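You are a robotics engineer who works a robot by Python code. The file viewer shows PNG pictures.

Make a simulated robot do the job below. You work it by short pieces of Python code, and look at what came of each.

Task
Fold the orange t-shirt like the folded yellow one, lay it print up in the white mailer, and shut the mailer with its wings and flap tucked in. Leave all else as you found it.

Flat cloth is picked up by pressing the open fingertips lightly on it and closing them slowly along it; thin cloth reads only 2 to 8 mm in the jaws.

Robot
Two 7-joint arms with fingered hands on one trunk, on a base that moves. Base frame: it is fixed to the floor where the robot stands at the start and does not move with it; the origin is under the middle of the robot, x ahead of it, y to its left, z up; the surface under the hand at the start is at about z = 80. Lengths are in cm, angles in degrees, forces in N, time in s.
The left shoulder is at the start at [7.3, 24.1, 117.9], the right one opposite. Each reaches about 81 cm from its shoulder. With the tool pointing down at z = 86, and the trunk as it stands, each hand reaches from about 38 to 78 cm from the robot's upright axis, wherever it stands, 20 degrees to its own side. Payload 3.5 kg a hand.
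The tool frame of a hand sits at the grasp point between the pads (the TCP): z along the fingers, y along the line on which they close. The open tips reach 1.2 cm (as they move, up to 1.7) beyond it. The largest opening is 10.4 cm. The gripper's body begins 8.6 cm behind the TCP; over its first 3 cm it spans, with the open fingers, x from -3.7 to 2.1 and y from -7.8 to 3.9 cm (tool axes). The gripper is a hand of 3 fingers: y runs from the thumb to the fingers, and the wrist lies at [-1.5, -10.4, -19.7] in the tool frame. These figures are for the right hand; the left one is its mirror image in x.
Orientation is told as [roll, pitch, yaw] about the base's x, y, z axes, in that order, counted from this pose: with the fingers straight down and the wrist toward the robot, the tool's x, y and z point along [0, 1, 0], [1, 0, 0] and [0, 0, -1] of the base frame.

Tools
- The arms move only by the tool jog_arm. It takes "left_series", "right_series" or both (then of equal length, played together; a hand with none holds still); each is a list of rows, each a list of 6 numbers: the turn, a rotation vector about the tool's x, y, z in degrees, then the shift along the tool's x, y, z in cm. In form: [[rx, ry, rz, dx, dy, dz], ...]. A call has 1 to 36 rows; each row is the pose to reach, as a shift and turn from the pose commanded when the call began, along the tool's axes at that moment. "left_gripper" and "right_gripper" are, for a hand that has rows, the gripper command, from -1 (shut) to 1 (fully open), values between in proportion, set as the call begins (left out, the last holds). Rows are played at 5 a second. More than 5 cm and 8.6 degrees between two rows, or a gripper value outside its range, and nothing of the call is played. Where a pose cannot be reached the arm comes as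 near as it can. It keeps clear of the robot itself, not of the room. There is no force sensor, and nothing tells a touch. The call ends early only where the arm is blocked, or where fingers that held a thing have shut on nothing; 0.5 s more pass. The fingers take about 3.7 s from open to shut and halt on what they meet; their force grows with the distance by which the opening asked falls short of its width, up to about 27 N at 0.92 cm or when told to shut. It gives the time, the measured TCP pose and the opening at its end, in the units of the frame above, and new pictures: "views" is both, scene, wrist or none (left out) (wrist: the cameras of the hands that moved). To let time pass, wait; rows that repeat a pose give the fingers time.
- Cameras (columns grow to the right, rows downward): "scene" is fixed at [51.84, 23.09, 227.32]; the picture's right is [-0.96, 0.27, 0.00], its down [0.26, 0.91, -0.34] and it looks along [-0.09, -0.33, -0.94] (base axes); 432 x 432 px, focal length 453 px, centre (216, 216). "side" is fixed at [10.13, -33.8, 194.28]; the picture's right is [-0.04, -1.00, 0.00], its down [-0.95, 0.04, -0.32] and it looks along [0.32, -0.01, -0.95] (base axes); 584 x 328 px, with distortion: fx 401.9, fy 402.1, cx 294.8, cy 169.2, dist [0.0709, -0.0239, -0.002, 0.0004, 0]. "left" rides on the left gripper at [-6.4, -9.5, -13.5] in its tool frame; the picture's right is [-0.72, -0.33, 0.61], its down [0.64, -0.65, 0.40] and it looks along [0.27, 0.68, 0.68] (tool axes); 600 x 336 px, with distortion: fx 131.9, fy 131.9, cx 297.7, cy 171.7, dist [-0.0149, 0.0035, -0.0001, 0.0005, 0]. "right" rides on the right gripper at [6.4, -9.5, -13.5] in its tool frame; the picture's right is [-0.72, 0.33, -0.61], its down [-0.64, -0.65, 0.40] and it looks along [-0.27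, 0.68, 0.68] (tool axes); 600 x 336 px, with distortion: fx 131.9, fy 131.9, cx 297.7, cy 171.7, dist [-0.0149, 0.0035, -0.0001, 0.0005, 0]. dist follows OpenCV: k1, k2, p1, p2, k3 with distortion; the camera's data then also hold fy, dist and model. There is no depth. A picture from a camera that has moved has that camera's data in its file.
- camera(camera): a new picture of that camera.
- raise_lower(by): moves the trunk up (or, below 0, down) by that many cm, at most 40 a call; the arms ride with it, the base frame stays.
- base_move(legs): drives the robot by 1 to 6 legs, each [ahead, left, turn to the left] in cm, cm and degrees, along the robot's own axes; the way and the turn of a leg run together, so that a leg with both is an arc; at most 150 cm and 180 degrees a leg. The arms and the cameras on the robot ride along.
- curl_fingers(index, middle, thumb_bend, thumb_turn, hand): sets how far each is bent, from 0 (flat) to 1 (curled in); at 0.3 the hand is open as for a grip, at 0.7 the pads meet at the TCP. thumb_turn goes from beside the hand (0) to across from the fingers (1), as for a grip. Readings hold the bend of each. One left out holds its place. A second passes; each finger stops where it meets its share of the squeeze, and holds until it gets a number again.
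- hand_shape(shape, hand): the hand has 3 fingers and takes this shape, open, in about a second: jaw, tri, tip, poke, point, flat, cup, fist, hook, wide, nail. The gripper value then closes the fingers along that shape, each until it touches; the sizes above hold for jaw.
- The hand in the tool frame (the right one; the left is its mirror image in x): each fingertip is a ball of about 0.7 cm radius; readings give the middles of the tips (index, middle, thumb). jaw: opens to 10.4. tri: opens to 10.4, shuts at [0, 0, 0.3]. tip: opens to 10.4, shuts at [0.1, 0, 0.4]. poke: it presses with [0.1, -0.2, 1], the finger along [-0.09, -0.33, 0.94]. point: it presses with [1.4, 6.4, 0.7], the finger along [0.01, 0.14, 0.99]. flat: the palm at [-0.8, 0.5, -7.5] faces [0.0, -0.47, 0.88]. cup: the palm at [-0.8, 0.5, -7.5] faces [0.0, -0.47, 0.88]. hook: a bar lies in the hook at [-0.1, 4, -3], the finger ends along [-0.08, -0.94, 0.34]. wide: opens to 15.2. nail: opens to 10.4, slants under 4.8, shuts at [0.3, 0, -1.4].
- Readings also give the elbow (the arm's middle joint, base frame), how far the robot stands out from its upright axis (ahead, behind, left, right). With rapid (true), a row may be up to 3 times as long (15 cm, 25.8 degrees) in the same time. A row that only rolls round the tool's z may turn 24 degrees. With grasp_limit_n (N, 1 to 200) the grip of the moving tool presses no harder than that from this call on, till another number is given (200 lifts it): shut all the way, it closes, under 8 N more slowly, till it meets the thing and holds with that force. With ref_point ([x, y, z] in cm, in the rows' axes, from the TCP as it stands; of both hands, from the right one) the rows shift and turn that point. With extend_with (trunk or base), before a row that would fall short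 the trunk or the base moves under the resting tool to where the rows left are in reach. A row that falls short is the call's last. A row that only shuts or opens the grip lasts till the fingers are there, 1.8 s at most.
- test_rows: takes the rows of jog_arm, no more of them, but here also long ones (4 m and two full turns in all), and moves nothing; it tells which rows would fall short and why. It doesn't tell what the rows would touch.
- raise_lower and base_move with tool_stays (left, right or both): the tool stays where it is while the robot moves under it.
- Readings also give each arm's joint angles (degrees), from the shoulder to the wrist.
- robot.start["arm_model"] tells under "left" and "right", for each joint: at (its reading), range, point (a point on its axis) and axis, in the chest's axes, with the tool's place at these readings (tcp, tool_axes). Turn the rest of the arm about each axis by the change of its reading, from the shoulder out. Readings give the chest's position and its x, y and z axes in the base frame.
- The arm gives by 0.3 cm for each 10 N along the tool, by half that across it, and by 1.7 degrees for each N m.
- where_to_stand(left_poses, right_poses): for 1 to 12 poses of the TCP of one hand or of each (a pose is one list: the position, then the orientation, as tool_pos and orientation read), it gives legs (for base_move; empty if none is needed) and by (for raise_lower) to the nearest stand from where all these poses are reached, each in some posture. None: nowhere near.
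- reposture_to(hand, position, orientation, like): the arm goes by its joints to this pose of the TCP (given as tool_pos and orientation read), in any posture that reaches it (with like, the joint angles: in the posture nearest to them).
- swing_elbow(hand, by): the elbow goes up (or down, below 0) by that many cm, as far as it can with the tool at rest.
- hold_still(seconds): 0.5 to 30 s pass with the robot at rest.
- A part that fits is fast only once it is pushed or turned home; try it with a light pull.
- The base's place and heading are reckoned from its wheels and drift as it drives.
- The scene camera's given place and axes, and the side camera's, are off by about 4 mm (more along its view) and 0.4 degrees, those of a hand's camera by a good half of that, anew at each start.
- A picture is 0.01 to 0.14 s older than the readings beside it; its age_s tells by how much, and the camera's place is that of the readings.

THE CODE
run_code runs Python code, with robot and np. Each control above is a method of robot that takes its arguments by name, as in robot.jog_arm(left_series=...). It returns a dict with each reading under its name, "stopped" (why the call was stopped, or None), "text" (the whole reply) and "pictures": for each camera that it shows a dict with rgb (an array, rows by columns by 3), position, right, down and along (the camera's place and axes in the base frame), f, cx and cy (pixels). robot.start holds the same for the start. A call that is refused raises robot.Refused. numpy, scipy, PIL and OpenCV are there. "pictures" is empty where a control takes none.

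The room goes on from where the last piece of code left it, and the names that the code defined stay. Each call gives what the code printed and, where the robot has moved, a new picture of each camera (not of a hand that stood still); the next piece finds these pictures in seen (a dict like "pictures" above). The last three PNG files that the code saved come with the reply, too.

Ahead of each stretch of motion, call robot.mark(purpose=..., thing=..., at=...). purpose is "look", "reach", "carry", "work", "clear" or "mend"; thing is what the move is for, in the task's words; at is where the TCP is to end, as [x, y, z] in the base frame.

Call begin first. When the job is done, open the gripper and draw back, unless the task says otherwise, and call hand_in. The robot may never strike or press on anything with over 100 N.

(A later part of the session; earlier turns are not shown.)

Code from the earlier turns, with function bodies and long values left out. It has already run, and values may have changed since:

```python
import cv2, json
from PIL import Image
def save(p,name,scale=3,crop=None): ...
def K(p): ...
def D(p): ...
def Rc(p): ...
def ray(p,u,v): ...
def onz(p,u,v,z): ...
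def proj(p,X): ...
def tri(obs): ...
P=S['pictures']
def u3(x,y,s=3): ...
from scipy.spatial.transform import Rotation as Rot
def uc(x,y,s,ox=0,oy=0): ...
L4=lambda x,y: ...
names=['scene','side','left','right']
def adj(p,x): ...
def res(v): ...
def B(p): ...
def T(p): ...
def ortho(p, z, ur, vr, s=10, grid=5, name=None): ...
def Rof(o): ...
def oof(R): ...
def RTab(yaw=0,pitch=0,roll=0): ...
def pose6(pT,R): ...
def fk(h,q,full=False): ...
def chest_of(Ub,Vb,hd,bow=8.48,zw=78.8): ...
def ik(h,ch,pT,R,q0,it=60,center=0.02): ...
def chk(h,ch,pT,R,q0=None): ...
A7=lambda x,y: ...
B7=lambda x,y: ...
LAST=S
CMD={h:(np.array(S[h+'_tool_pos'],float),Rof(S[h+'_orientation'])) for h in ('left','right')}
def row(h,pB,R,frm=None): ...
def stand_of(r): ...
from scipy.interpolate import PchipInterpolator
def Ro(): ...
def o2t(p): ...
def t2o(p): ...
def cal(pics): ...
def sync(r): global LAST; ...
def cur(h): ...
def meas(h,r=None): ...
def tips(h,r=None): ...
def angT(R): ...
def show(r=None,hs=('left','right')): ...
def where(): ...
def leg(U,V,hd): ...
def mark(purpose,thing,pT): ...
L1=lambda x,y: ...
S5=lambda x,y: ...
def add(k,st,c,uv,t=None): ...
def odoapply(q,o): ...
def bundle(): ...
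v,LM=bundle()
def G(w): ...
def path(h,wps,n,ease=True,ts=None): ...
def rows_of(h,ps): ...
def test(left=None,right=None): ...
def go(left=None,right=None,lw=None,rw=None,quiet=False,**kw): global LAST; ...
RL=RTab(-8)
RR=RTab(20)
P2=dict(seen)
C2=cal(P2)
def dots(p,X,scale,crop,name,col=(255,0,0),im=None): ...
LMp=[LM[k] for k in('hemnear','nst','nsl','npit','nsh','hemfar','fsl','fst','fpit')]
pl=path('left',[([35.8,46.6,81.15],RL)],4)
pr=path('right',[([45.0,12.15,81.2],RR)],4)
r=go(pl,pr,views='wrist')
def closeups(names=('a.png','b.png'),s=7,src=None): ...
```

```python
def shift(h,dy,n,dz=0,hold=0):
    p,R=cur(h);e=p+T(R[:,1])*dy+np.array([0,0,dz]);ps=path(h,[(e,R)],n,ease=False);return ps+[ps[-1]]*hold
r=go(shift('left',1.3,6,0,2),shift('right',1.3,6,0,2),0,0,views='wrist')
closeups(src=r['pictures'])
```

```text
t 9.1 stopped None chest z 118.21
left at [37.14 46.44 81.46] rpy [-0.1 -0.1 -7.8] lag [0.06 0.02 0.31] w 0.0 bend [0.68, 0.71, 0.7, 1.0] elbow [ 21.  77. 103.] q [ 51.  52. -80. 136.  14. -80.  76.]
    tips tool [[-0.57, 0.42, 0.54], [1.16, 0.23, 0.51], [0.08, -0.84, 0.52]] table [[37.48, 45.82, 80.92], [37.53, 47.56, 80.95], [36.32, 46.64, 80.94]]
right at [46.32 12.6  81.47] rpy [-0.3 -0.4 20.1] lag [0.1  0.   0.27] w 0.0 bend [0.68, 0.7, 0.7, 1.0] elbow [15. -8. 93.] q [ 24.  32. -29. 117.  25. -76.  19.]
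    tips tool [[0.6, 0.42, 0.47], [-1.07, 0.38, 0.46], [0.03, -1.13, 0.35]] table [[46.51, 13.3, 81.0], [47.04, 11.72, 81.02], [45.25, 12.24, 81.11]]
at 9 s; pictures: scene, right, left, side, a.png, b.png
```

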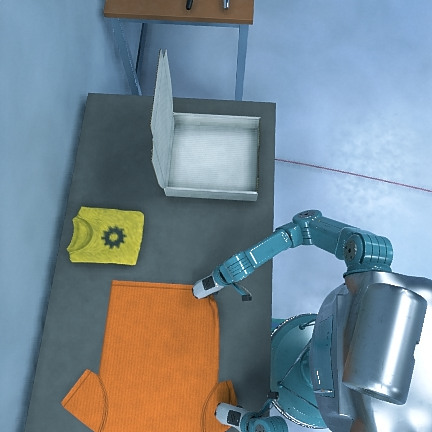

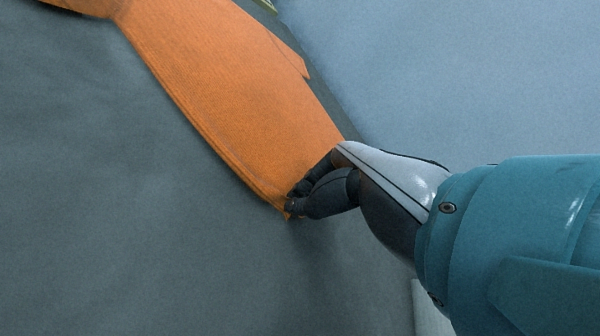

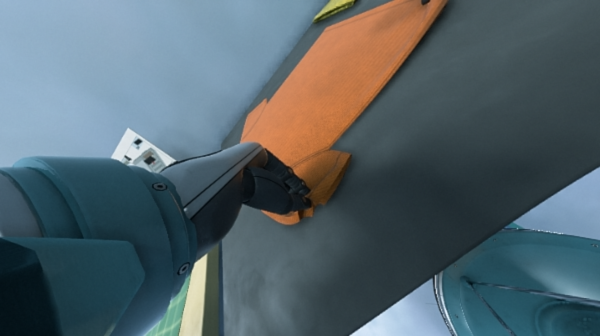

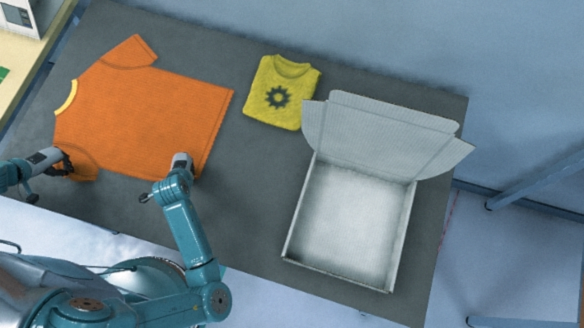

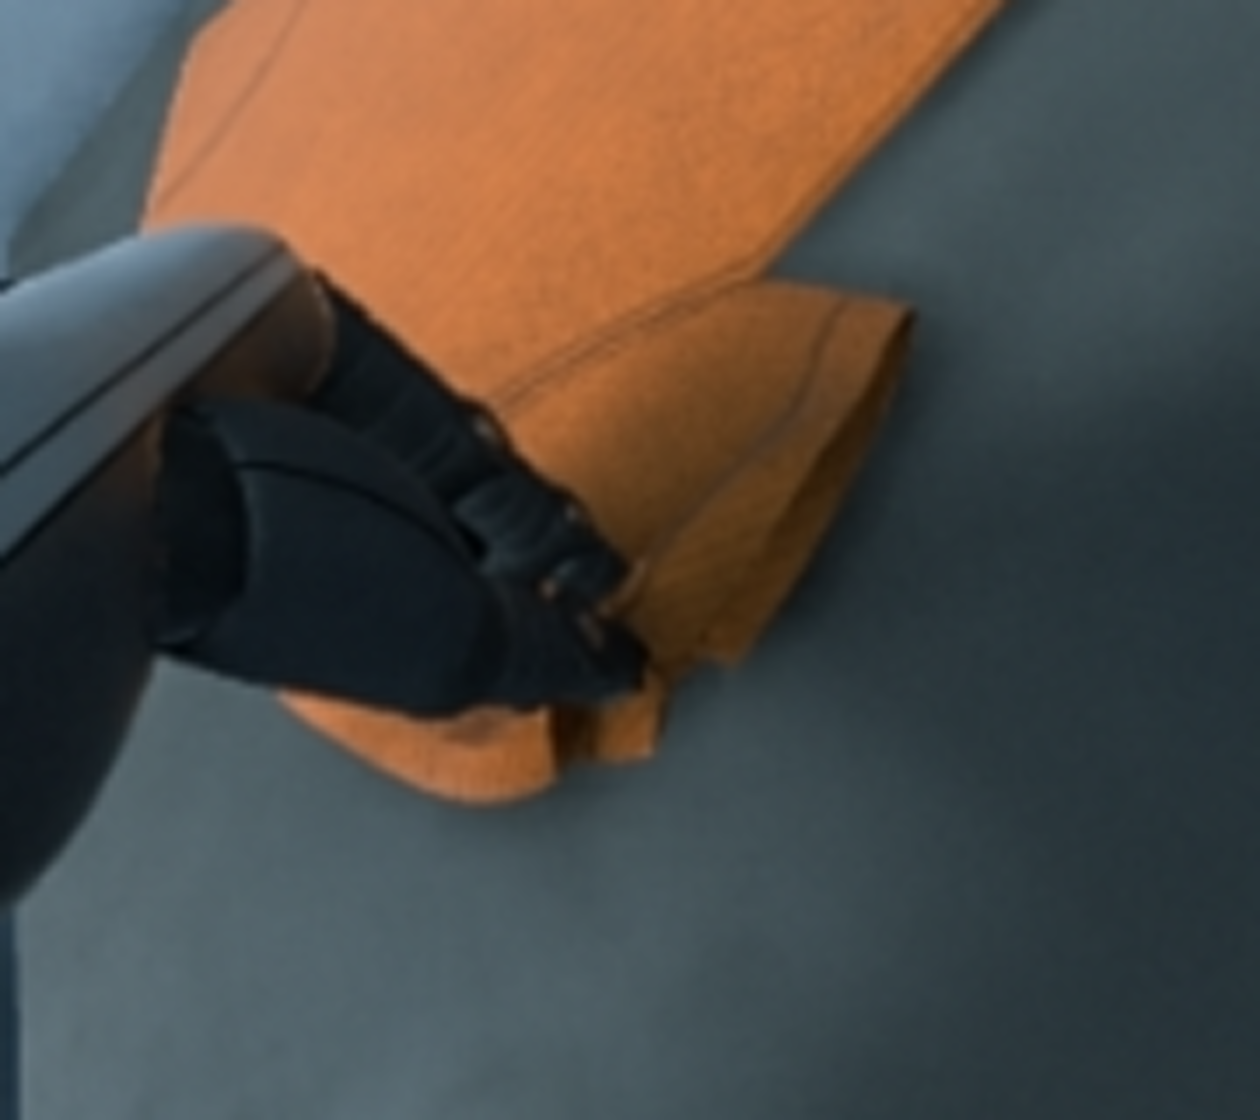

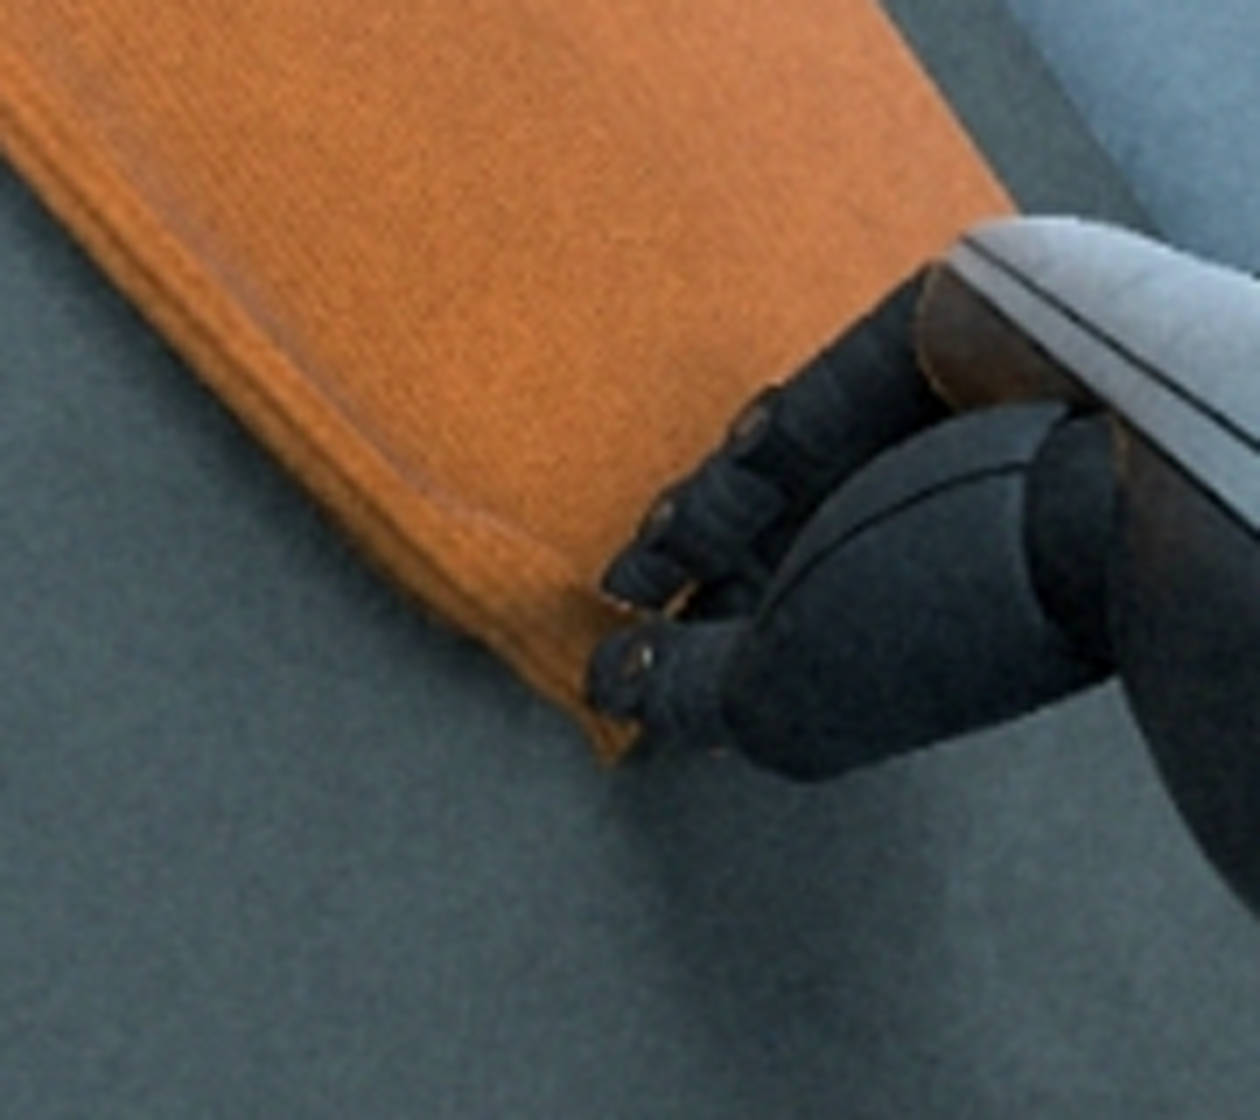

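```python
def tops(ur=(28,95),vr=(0,68),z=80.4,s=14,src=None,name='a.png'):
    C=cal({c:(src or seen)[c] for c in('scene','side')})
    a=ortho(C['side'],z,ur,vr,s);b=ortho(C['scene'],z,ur,vr,s)
    Image.fromarray(np.hstack([a,b])).save(name)
def omask(p):
    hsv=cv2.cvtColor(np.ascontiguousarray(p),cv2.COLOR_RGB2HSV);return (hsv[...,0]<24)&(hsv[...,1]>95)&(hsv[...,2]>60)
def edges(c,z=80.4,Vs=(12,16,20,25,30,35,40,45,50,55),src=None,ur=(26,95)):
    p=cal({c:(src or seen)[c]})[c];s=10;im=ortho(p,z,ur,(-5,68),s,grid=0).astype(float);m=(im[...,0]-im[...,2])>45
    out=[]
    for V in Vs:
        col=np.where(m[:,int((68-V)*s)])[0]
        out.append((V,round(ur[1]-col.max()/s,1),round(ur[1]-col.min()/s,1)) if len(col) else (V,None,None))
    print(c,[tuple(float(x) if x is not None else None for x in o) for o in out])
tops(s=13)
for c in('side','scene'): edges(c,src=P);edges(c)
```

```text
side [(12.0, 42.0, 78.3), (16.0, 41.9, 78.3), (20.0, 41.9, 78.3), (25.0, 41.9, 78.3), (30.0, 41.9, 78.4), (35.0, 41.8, 78.4), (40.0, 36.7, 83.7), (45.0, 33.6, 86.9), (50.0, 34.9, 85.7), (55.0, 54.6, 77.1)]
side [(12.0, 49.0, 77.5), (16.0, 53.0, 77.5), (20.0, 43.0, 77.5), (25.0, 41.5, 77.5), (30.0, 41.2, 77.5), (35.0, 41.0, 77.6), (40.0, 36.6, 82.9), (45.0, 35.6, 86.1), (50.0, 37.3, 84.7), (55.0, 43.4, 76.0)]
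scene [(12.0, 42.1, 78.3), (16.0, 42.0, 78.3), (20.0, 42.2, 78.3), (25.0, 53.2, 78.3), (30.0, 41.9, 78.4), (35.0, 41.9, 78.4), (40.0, 36.9, 83.7), (45.0, 33.7, 86.8), (50.0, 34.6, 85.7), (55.0, 76.9, 77.1)]
scene [(12.0, 51.1, 77.5), (16.0, 42.8, 77.6), (20.0, 42.0, 77.6), (25.0, 41.5, 77.5), (30.0, 41.2, 77.5), (35.0, 41.1, 77.6), (40.0, 36.6, 82.9), (45.0, 40.5, 86.0), (50.0, 40.0, 84.8), (55.0, None, None)]
at 9 s; pictures: a.png
```

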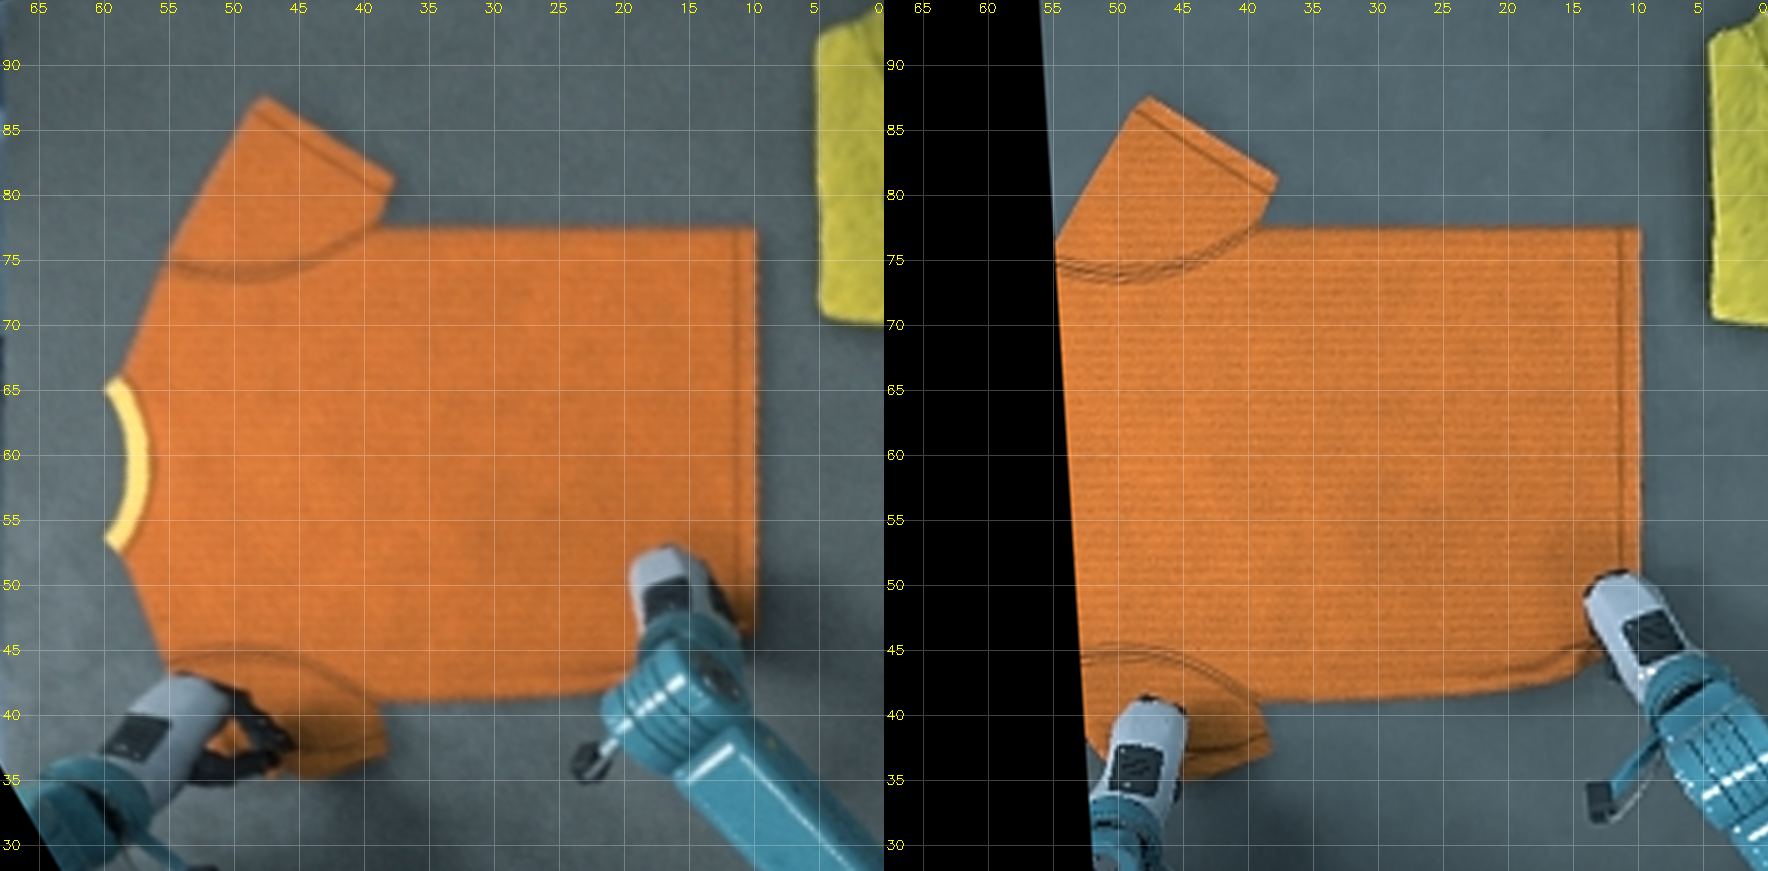

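```python
pl=path('left',[([39.8,46.4,85],RTab(-7)),([44,46.5,88.8],RTab(-4)),([49.3,46.6,91],RTab(0))],11)
pr=path('right',[([47.0,12.5,82.9],RTab(16)),([48.1,12.4,84.0],RTab(10)),([49.6,12.3,84.8],RTab(4))],11)
if test(pl,pr):
    mark('work','orange t-shirt',[61,46.6,82.8])
    r=go(pl,pr,views='both')
    save(r['pictures']['left'],'a.png',4,(200,0,480,300));save(r['pictures']['right'],'b.png',4,(60,0,400,280));tops(s=13,src=r['pictures'],name='c.png')
```

```text
['every row is in reach']
t 15.2 stopped None chest z 118.17
left at [49.31 46.63 91.06] rpy [-0.1  0.1 -0. ] lag [0.01 0.03 0.06] w 0.0 bend [0.7, 0.71, 0.7, 1.0] elbow [ 27.  73. 107.] q [ 68.  44. -68. 120.  36. -87.  68.]
    tips tool [[-0.63, 0.32, 0.41], [1.09, 0.24, 0.46], [0.13, -0.71, 0.42]] table [[49.63, 46.0, 90.65], [49.55, 47.72, 90.6], [48.6, 46.76, 90.64]]
right at [49.63 12.34 84.78] rpy [0.1 0.  4.1] lag [ 0.03  0.04 -0.02] w 0.0 bend [0.7, 0.71, 0.7, 1.0] elbow [19. -5. 93.] q [ 31.  25. -28. 114.  16. -88.  31.]
    tips tool [[0.67, 0.34, 0.4], [-1.23, 0.23, 0.47], [0.0, -0.95, 0.44]] table [[49.92, 13.03, 84.38], [49.95, 11.13, 84.31], [48.68, 12.27, 84.34]]
Traceback (most recent call last):
  File "code21", line 7, in <module>
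    save(r['pictures']['left'],'a.png',4,(200,0,480,300));save(r['pictures']['right'],'b.png',4,(60,0,400,280));tops(s=13,src=r['pictures'],name='c.png')
                                                                                                                ~~~~^^^^^^^^^^^^^^^^^^^^^^^^^^^^^^^^^^^^^
  File "code20", line 3, in tops
    C=cal({c:(src or seen)[c] for c in('scene','side')})
             ~~~~~~~~~~~~~^^^
KeyError: 'side'
at 16 s; pictures: scene, right, left, side, a.png, b.png
```

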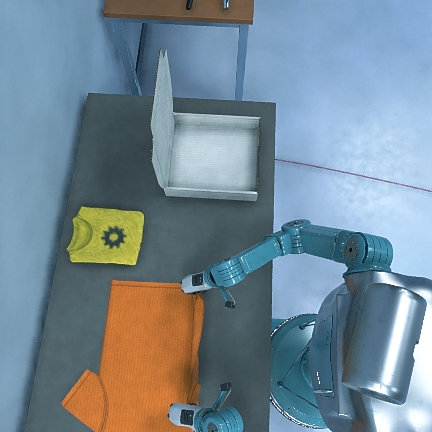

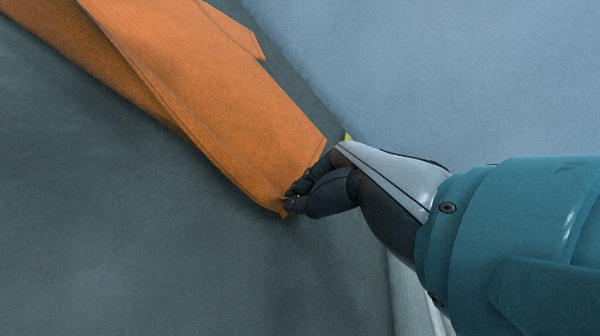

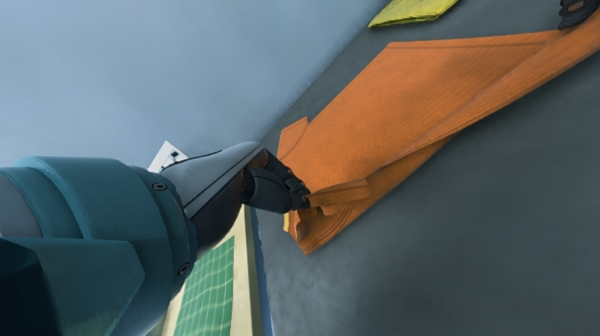

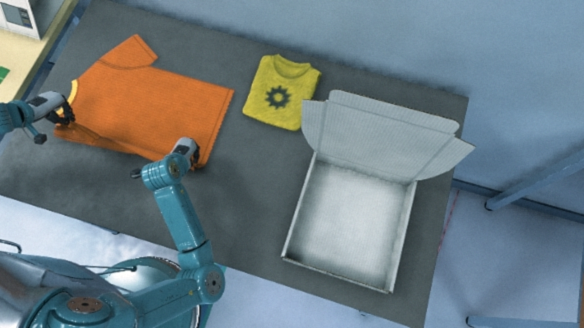

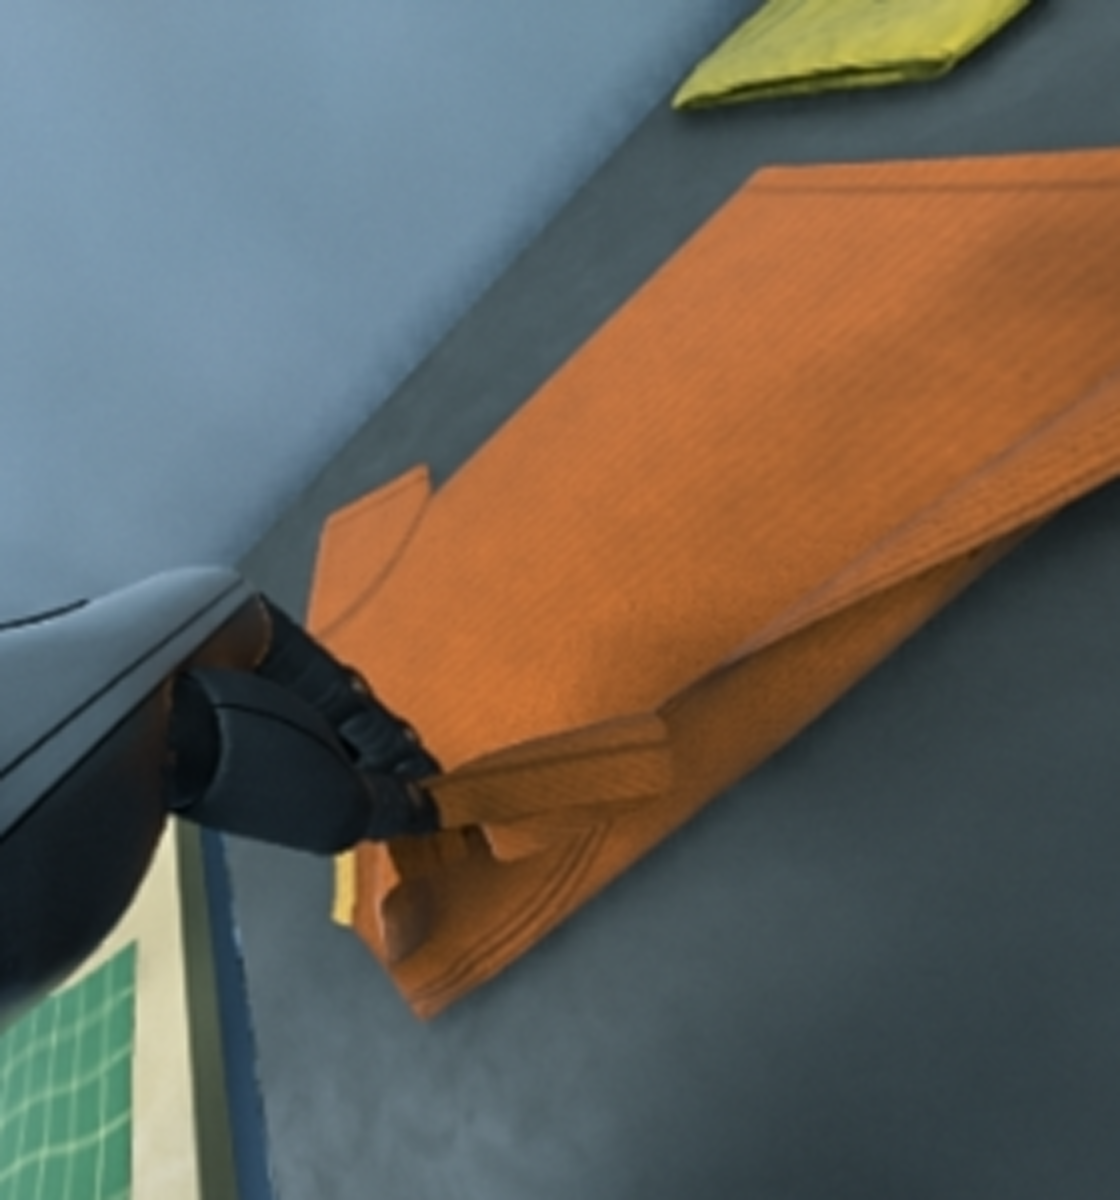

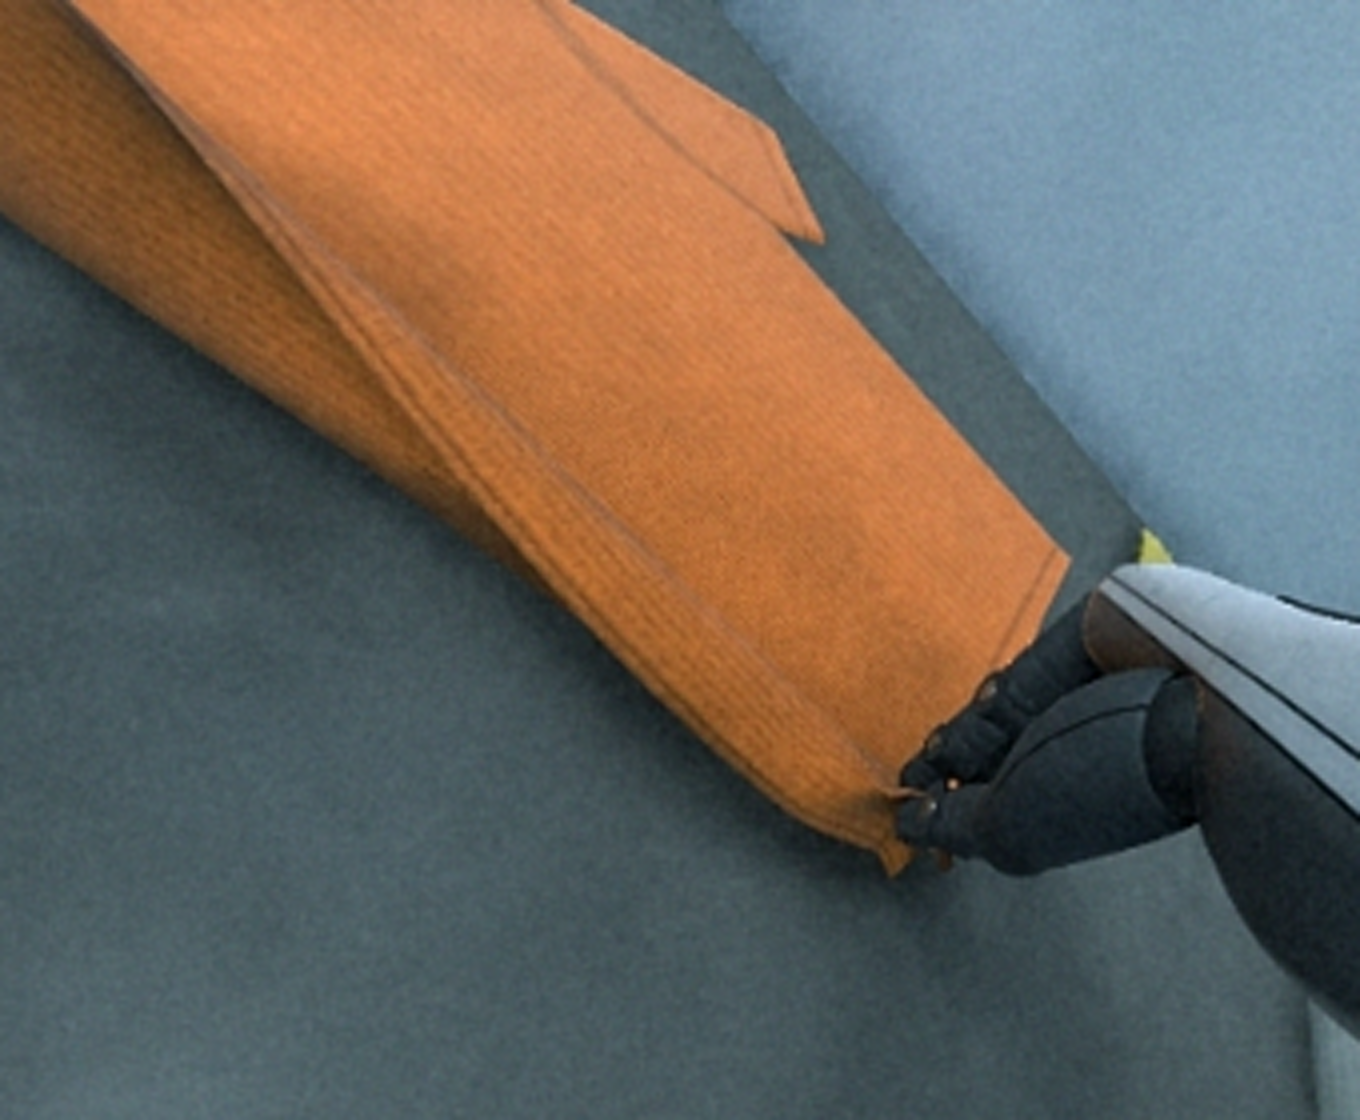

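```python
tops(s=13,ur=(35,92))
for c in('side','scene'): edges(c)
save(seen['side'],'b.png',7,(30,20,250,210))
ch=(o2t(LAST['chest position']),Ro()@np.array(LAST['chest axes']).T)
for pit in (0,15,30,45): chk('right',ch,[54,12.3,83],RTab(0,pit),LAST['right_joint angles']);chk('left',ch,[62,46.6,83],RTab(0,pit),LAST['left_joint angles'])
```

```text
side [(12.0, 51.7, 77.6), (16.0, 57.8, 77.6), (20.0, 56.6, 77.6), (25.0, 47.7, 77.6), (30.0, 48.2, 77.6), (35.0, 47.7, 77.5), (40.0, 47.4, 82.9), (45.0, 46.8, 86.0), (50.0, 46.4, 84.6), (55.0, 46.4, 75.8)]
scene [(12.0, 54.3, 77.6), (16.0, 46.9, 77.6), (20.0, 46.9, 77.6), (25.0, 47.2, 77.6), (30.0, 47.8, 77.6), (35.0, 47.5, 77.6), (40.0, 46.7, 82.9), (45.0, 46.7, 86.0), (50.0, 55.0, 84.7), (55.0, None, None)]
right [54, 12.3, 83] err 0.00 margin 33 [ 37.  23. -32. 102.  14. -82.  34.] elbow [21. -4. 94.]
left [62, 46.6, 83] err 0.00 margin 51 [ 68.  29. -71.  79.  35. -64.  54.] elbow [ 31.  67. 105.]
right [54, 12.3, 83] err 0.00 margin 24 [ 49.  22. -37.  89.  28. -91.  33.] elbow [26. -3. 98.]
left [62, 46.6, 83] err 0.00 margin 44 [ 75.  21. -71.  61.  52. -70.  39.] elbow [ 33.  63. 107.]
right [54, 12.3, 83] err 0.00 margin 19 [ 61.  19. -44.  70.  41. -96.  30.] elbow [ 30.  -2. 102.]
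left [62, 46.6, 83] err 0.11 margin 9 [ 84.  -1. -68.  11.  64. -73.  12.] elbow [ 35.  51. 111.]
right [54, 12.3, 83] err 0.00 margin 16 [ 71.   8. -44.  39.  44. -99.  18.] elbow [ 33.   4. 106.]
left [62, 46.6, 83] err 5.08 margin 17 [ 83.   3. -71.  19.  67. -86.  15.] elbow [ 36.  53. 111.]
at 16 s; pictures: a.png, b.png
```

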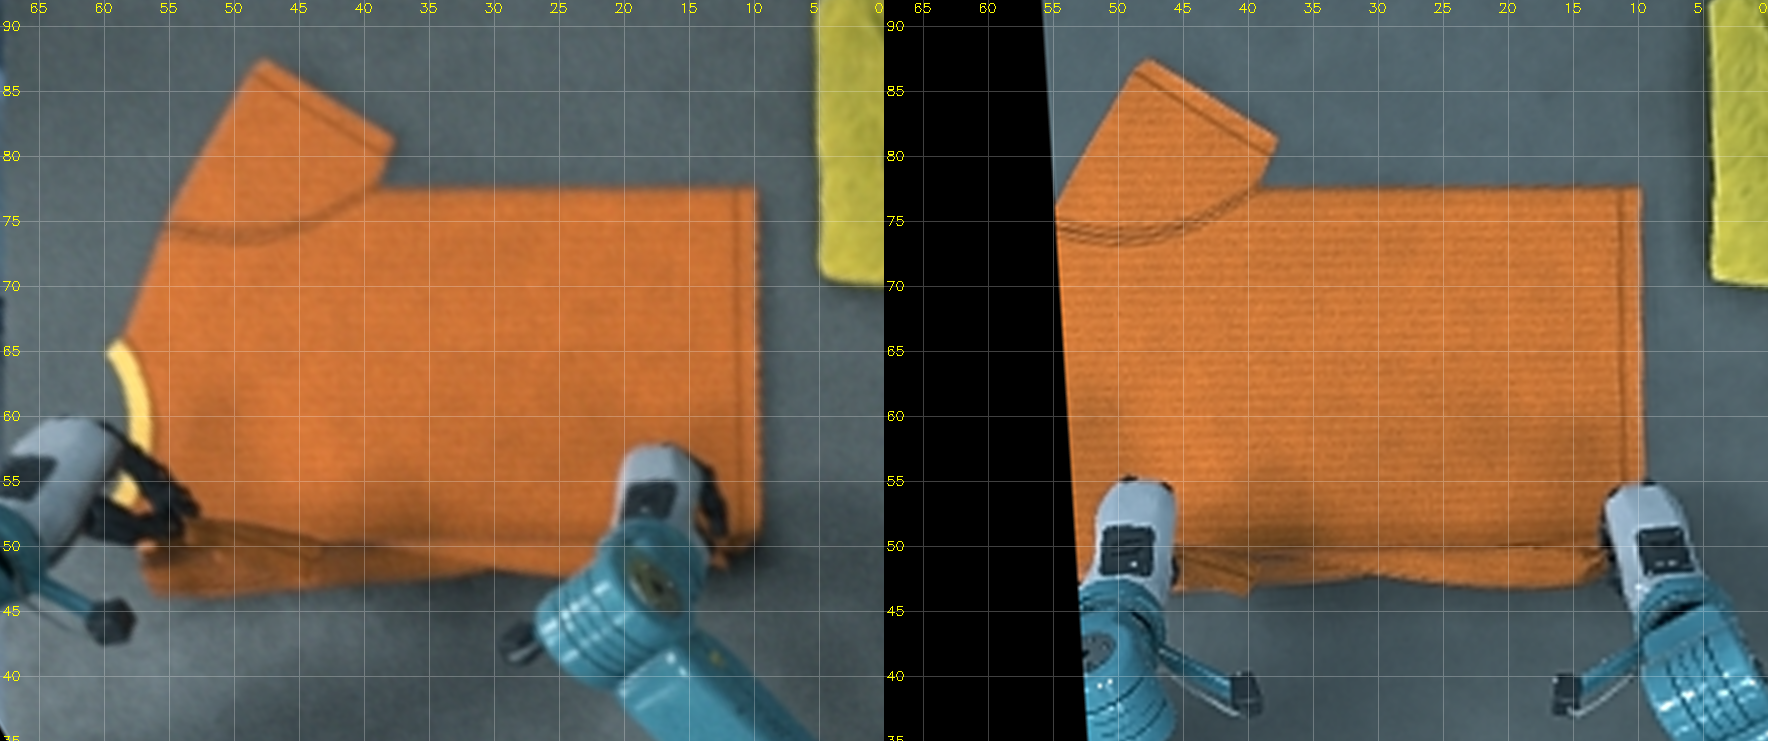

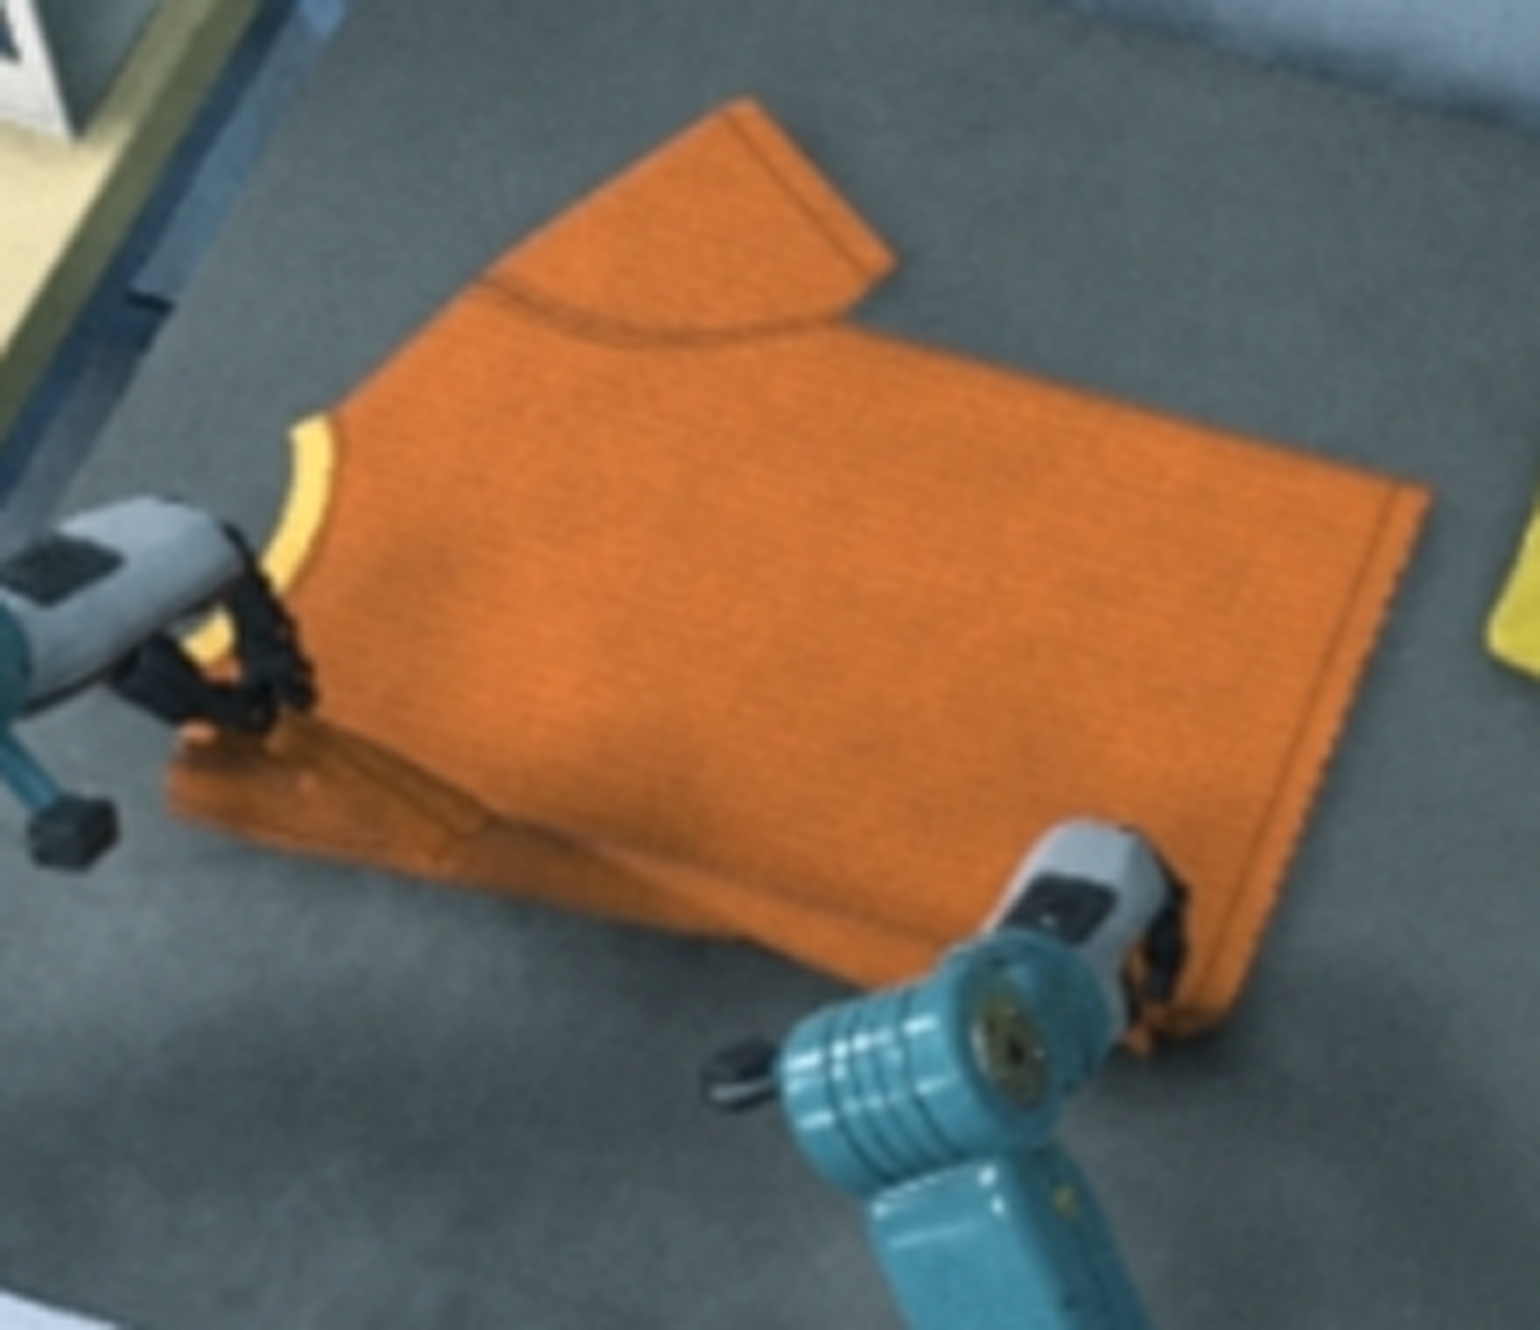

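```python
pl=path('left',[([55,46.6,89],RTab(0,8)),([59.5,46.6,85.6],RTab(0,16)),([61.5,46.6,83.2],RTab(0,20))],11)
pr=path('right',[([51.1,12.2,84.7],RTab(0,15)),([52.4,12.2,84.0],RTab(-3,30)),([53.2,12.2,83.2],RTab(-5,40))],11)
if test(pl,pr):
    r=go(pl,pr)
def look(ur=(35,92),vr=(0,68),z=80.6,crl=(200,0,600,336),crr=(0,0,400,336),s=13):
    tops(s=s,ur=ur,vr=vr,z=z,name='c.png')
    if 'left' in seen: save(seen['left'],'a.png',3.5,crl)
    if 'right' in seen: save(seen['right'],'b.png',3.5,crr)
```

```text
['every row is in reach']
t 18.5 stopped None chest z 118.23
left at [61.46 46.64 83.19] rpy [ 0.2 19.9 -0.1] lag [-0.04  0.04 -0.01] w 0.0 bend [0.7, 0.71, 0.7, 1.0] elbow [ 34.  61. 107.] q [ 76.  18. -68.  54.  54. -74.  34.]
    tips tool [[-0.62, 0.39, 0.47], [1.09, 0.24, 0.46], [0.14, -0.59, 0.4]] table [[61.66, 46.02, 82.61], [61.53, 47.73, 82.68], [60.77, 46.79, 83.02]]
right at [53.2  12.2  83.22] rpy [-0.3 39.9 -5.2] lag [-0.    0.    0.02] w 0.0 bend [0.7, 0.71, 0.7, 1.0] elbow [ 31.   2. 102.] q [  62.   11.  -32.   57.   33. -104.   25.]
    tips tool [[0.68, 0.22, 0.35], [-1.21, 0.29, 0.48], [-0.14, -0.92, 0.31]] table [[53.2, 12.88, 82.81], [53.01, 11.0, 82.67], [52.29, 12.15, 83.57]]
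at 19 s; pictures: scene, right, left, side
```

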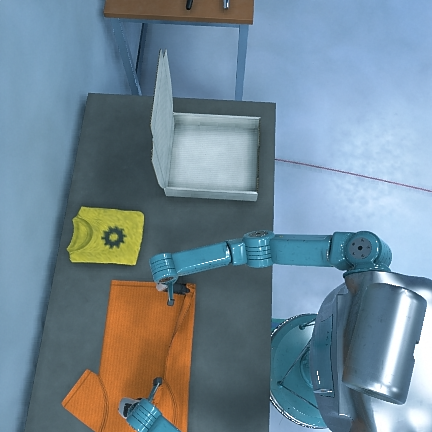

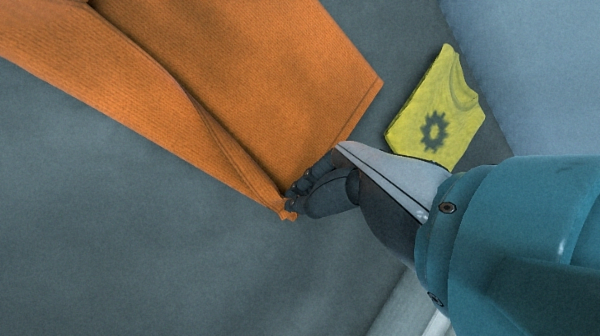

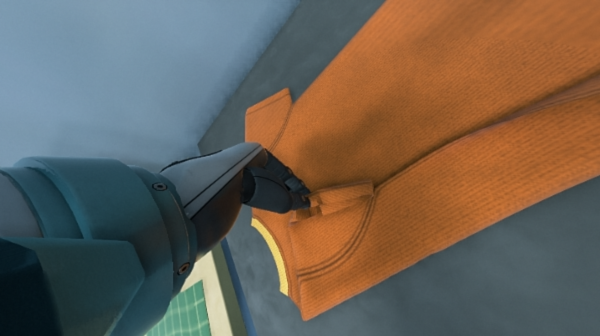

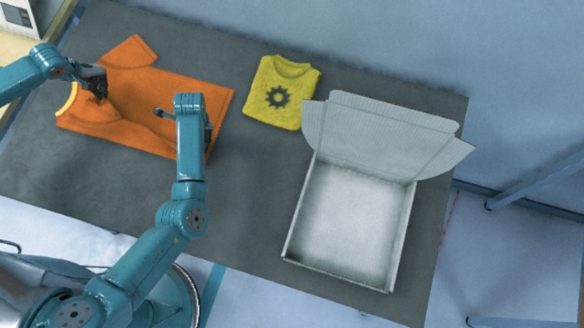

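```python
look()
for c in('side','scene'): edges(c,z=81)
```

```text
side [(12.0, 63.8, 77.4), (16.0, 68.3, 77.4), (20.0, 49.7, 77.4), (25.0, 49.6, 77.3), (30.0, 49.7, 77.3), (35.0, 49.7, 77.3), (40.0, 49.7, 82.7), (45.0, 49.5, 85.9), (50.0, 49.2, 83.6), (55.0, 49.2, 73.9)]
scene [(12.0, 50.0, 77.6), (16.0, 49.9, 77.6), (20.0, 49.8, 77.5), (25.0, 49.8, 77.5), (30.0, 49.8, 77.4), (35.0, 49.8, 77.4), (40.0, 49.8, 82.7), (45.0, 49.6, 85.8), (50.0, 49.4, 84.4), (55.0, None, None)]
at 19 s; pictures: c.png, a.png, b.png
```

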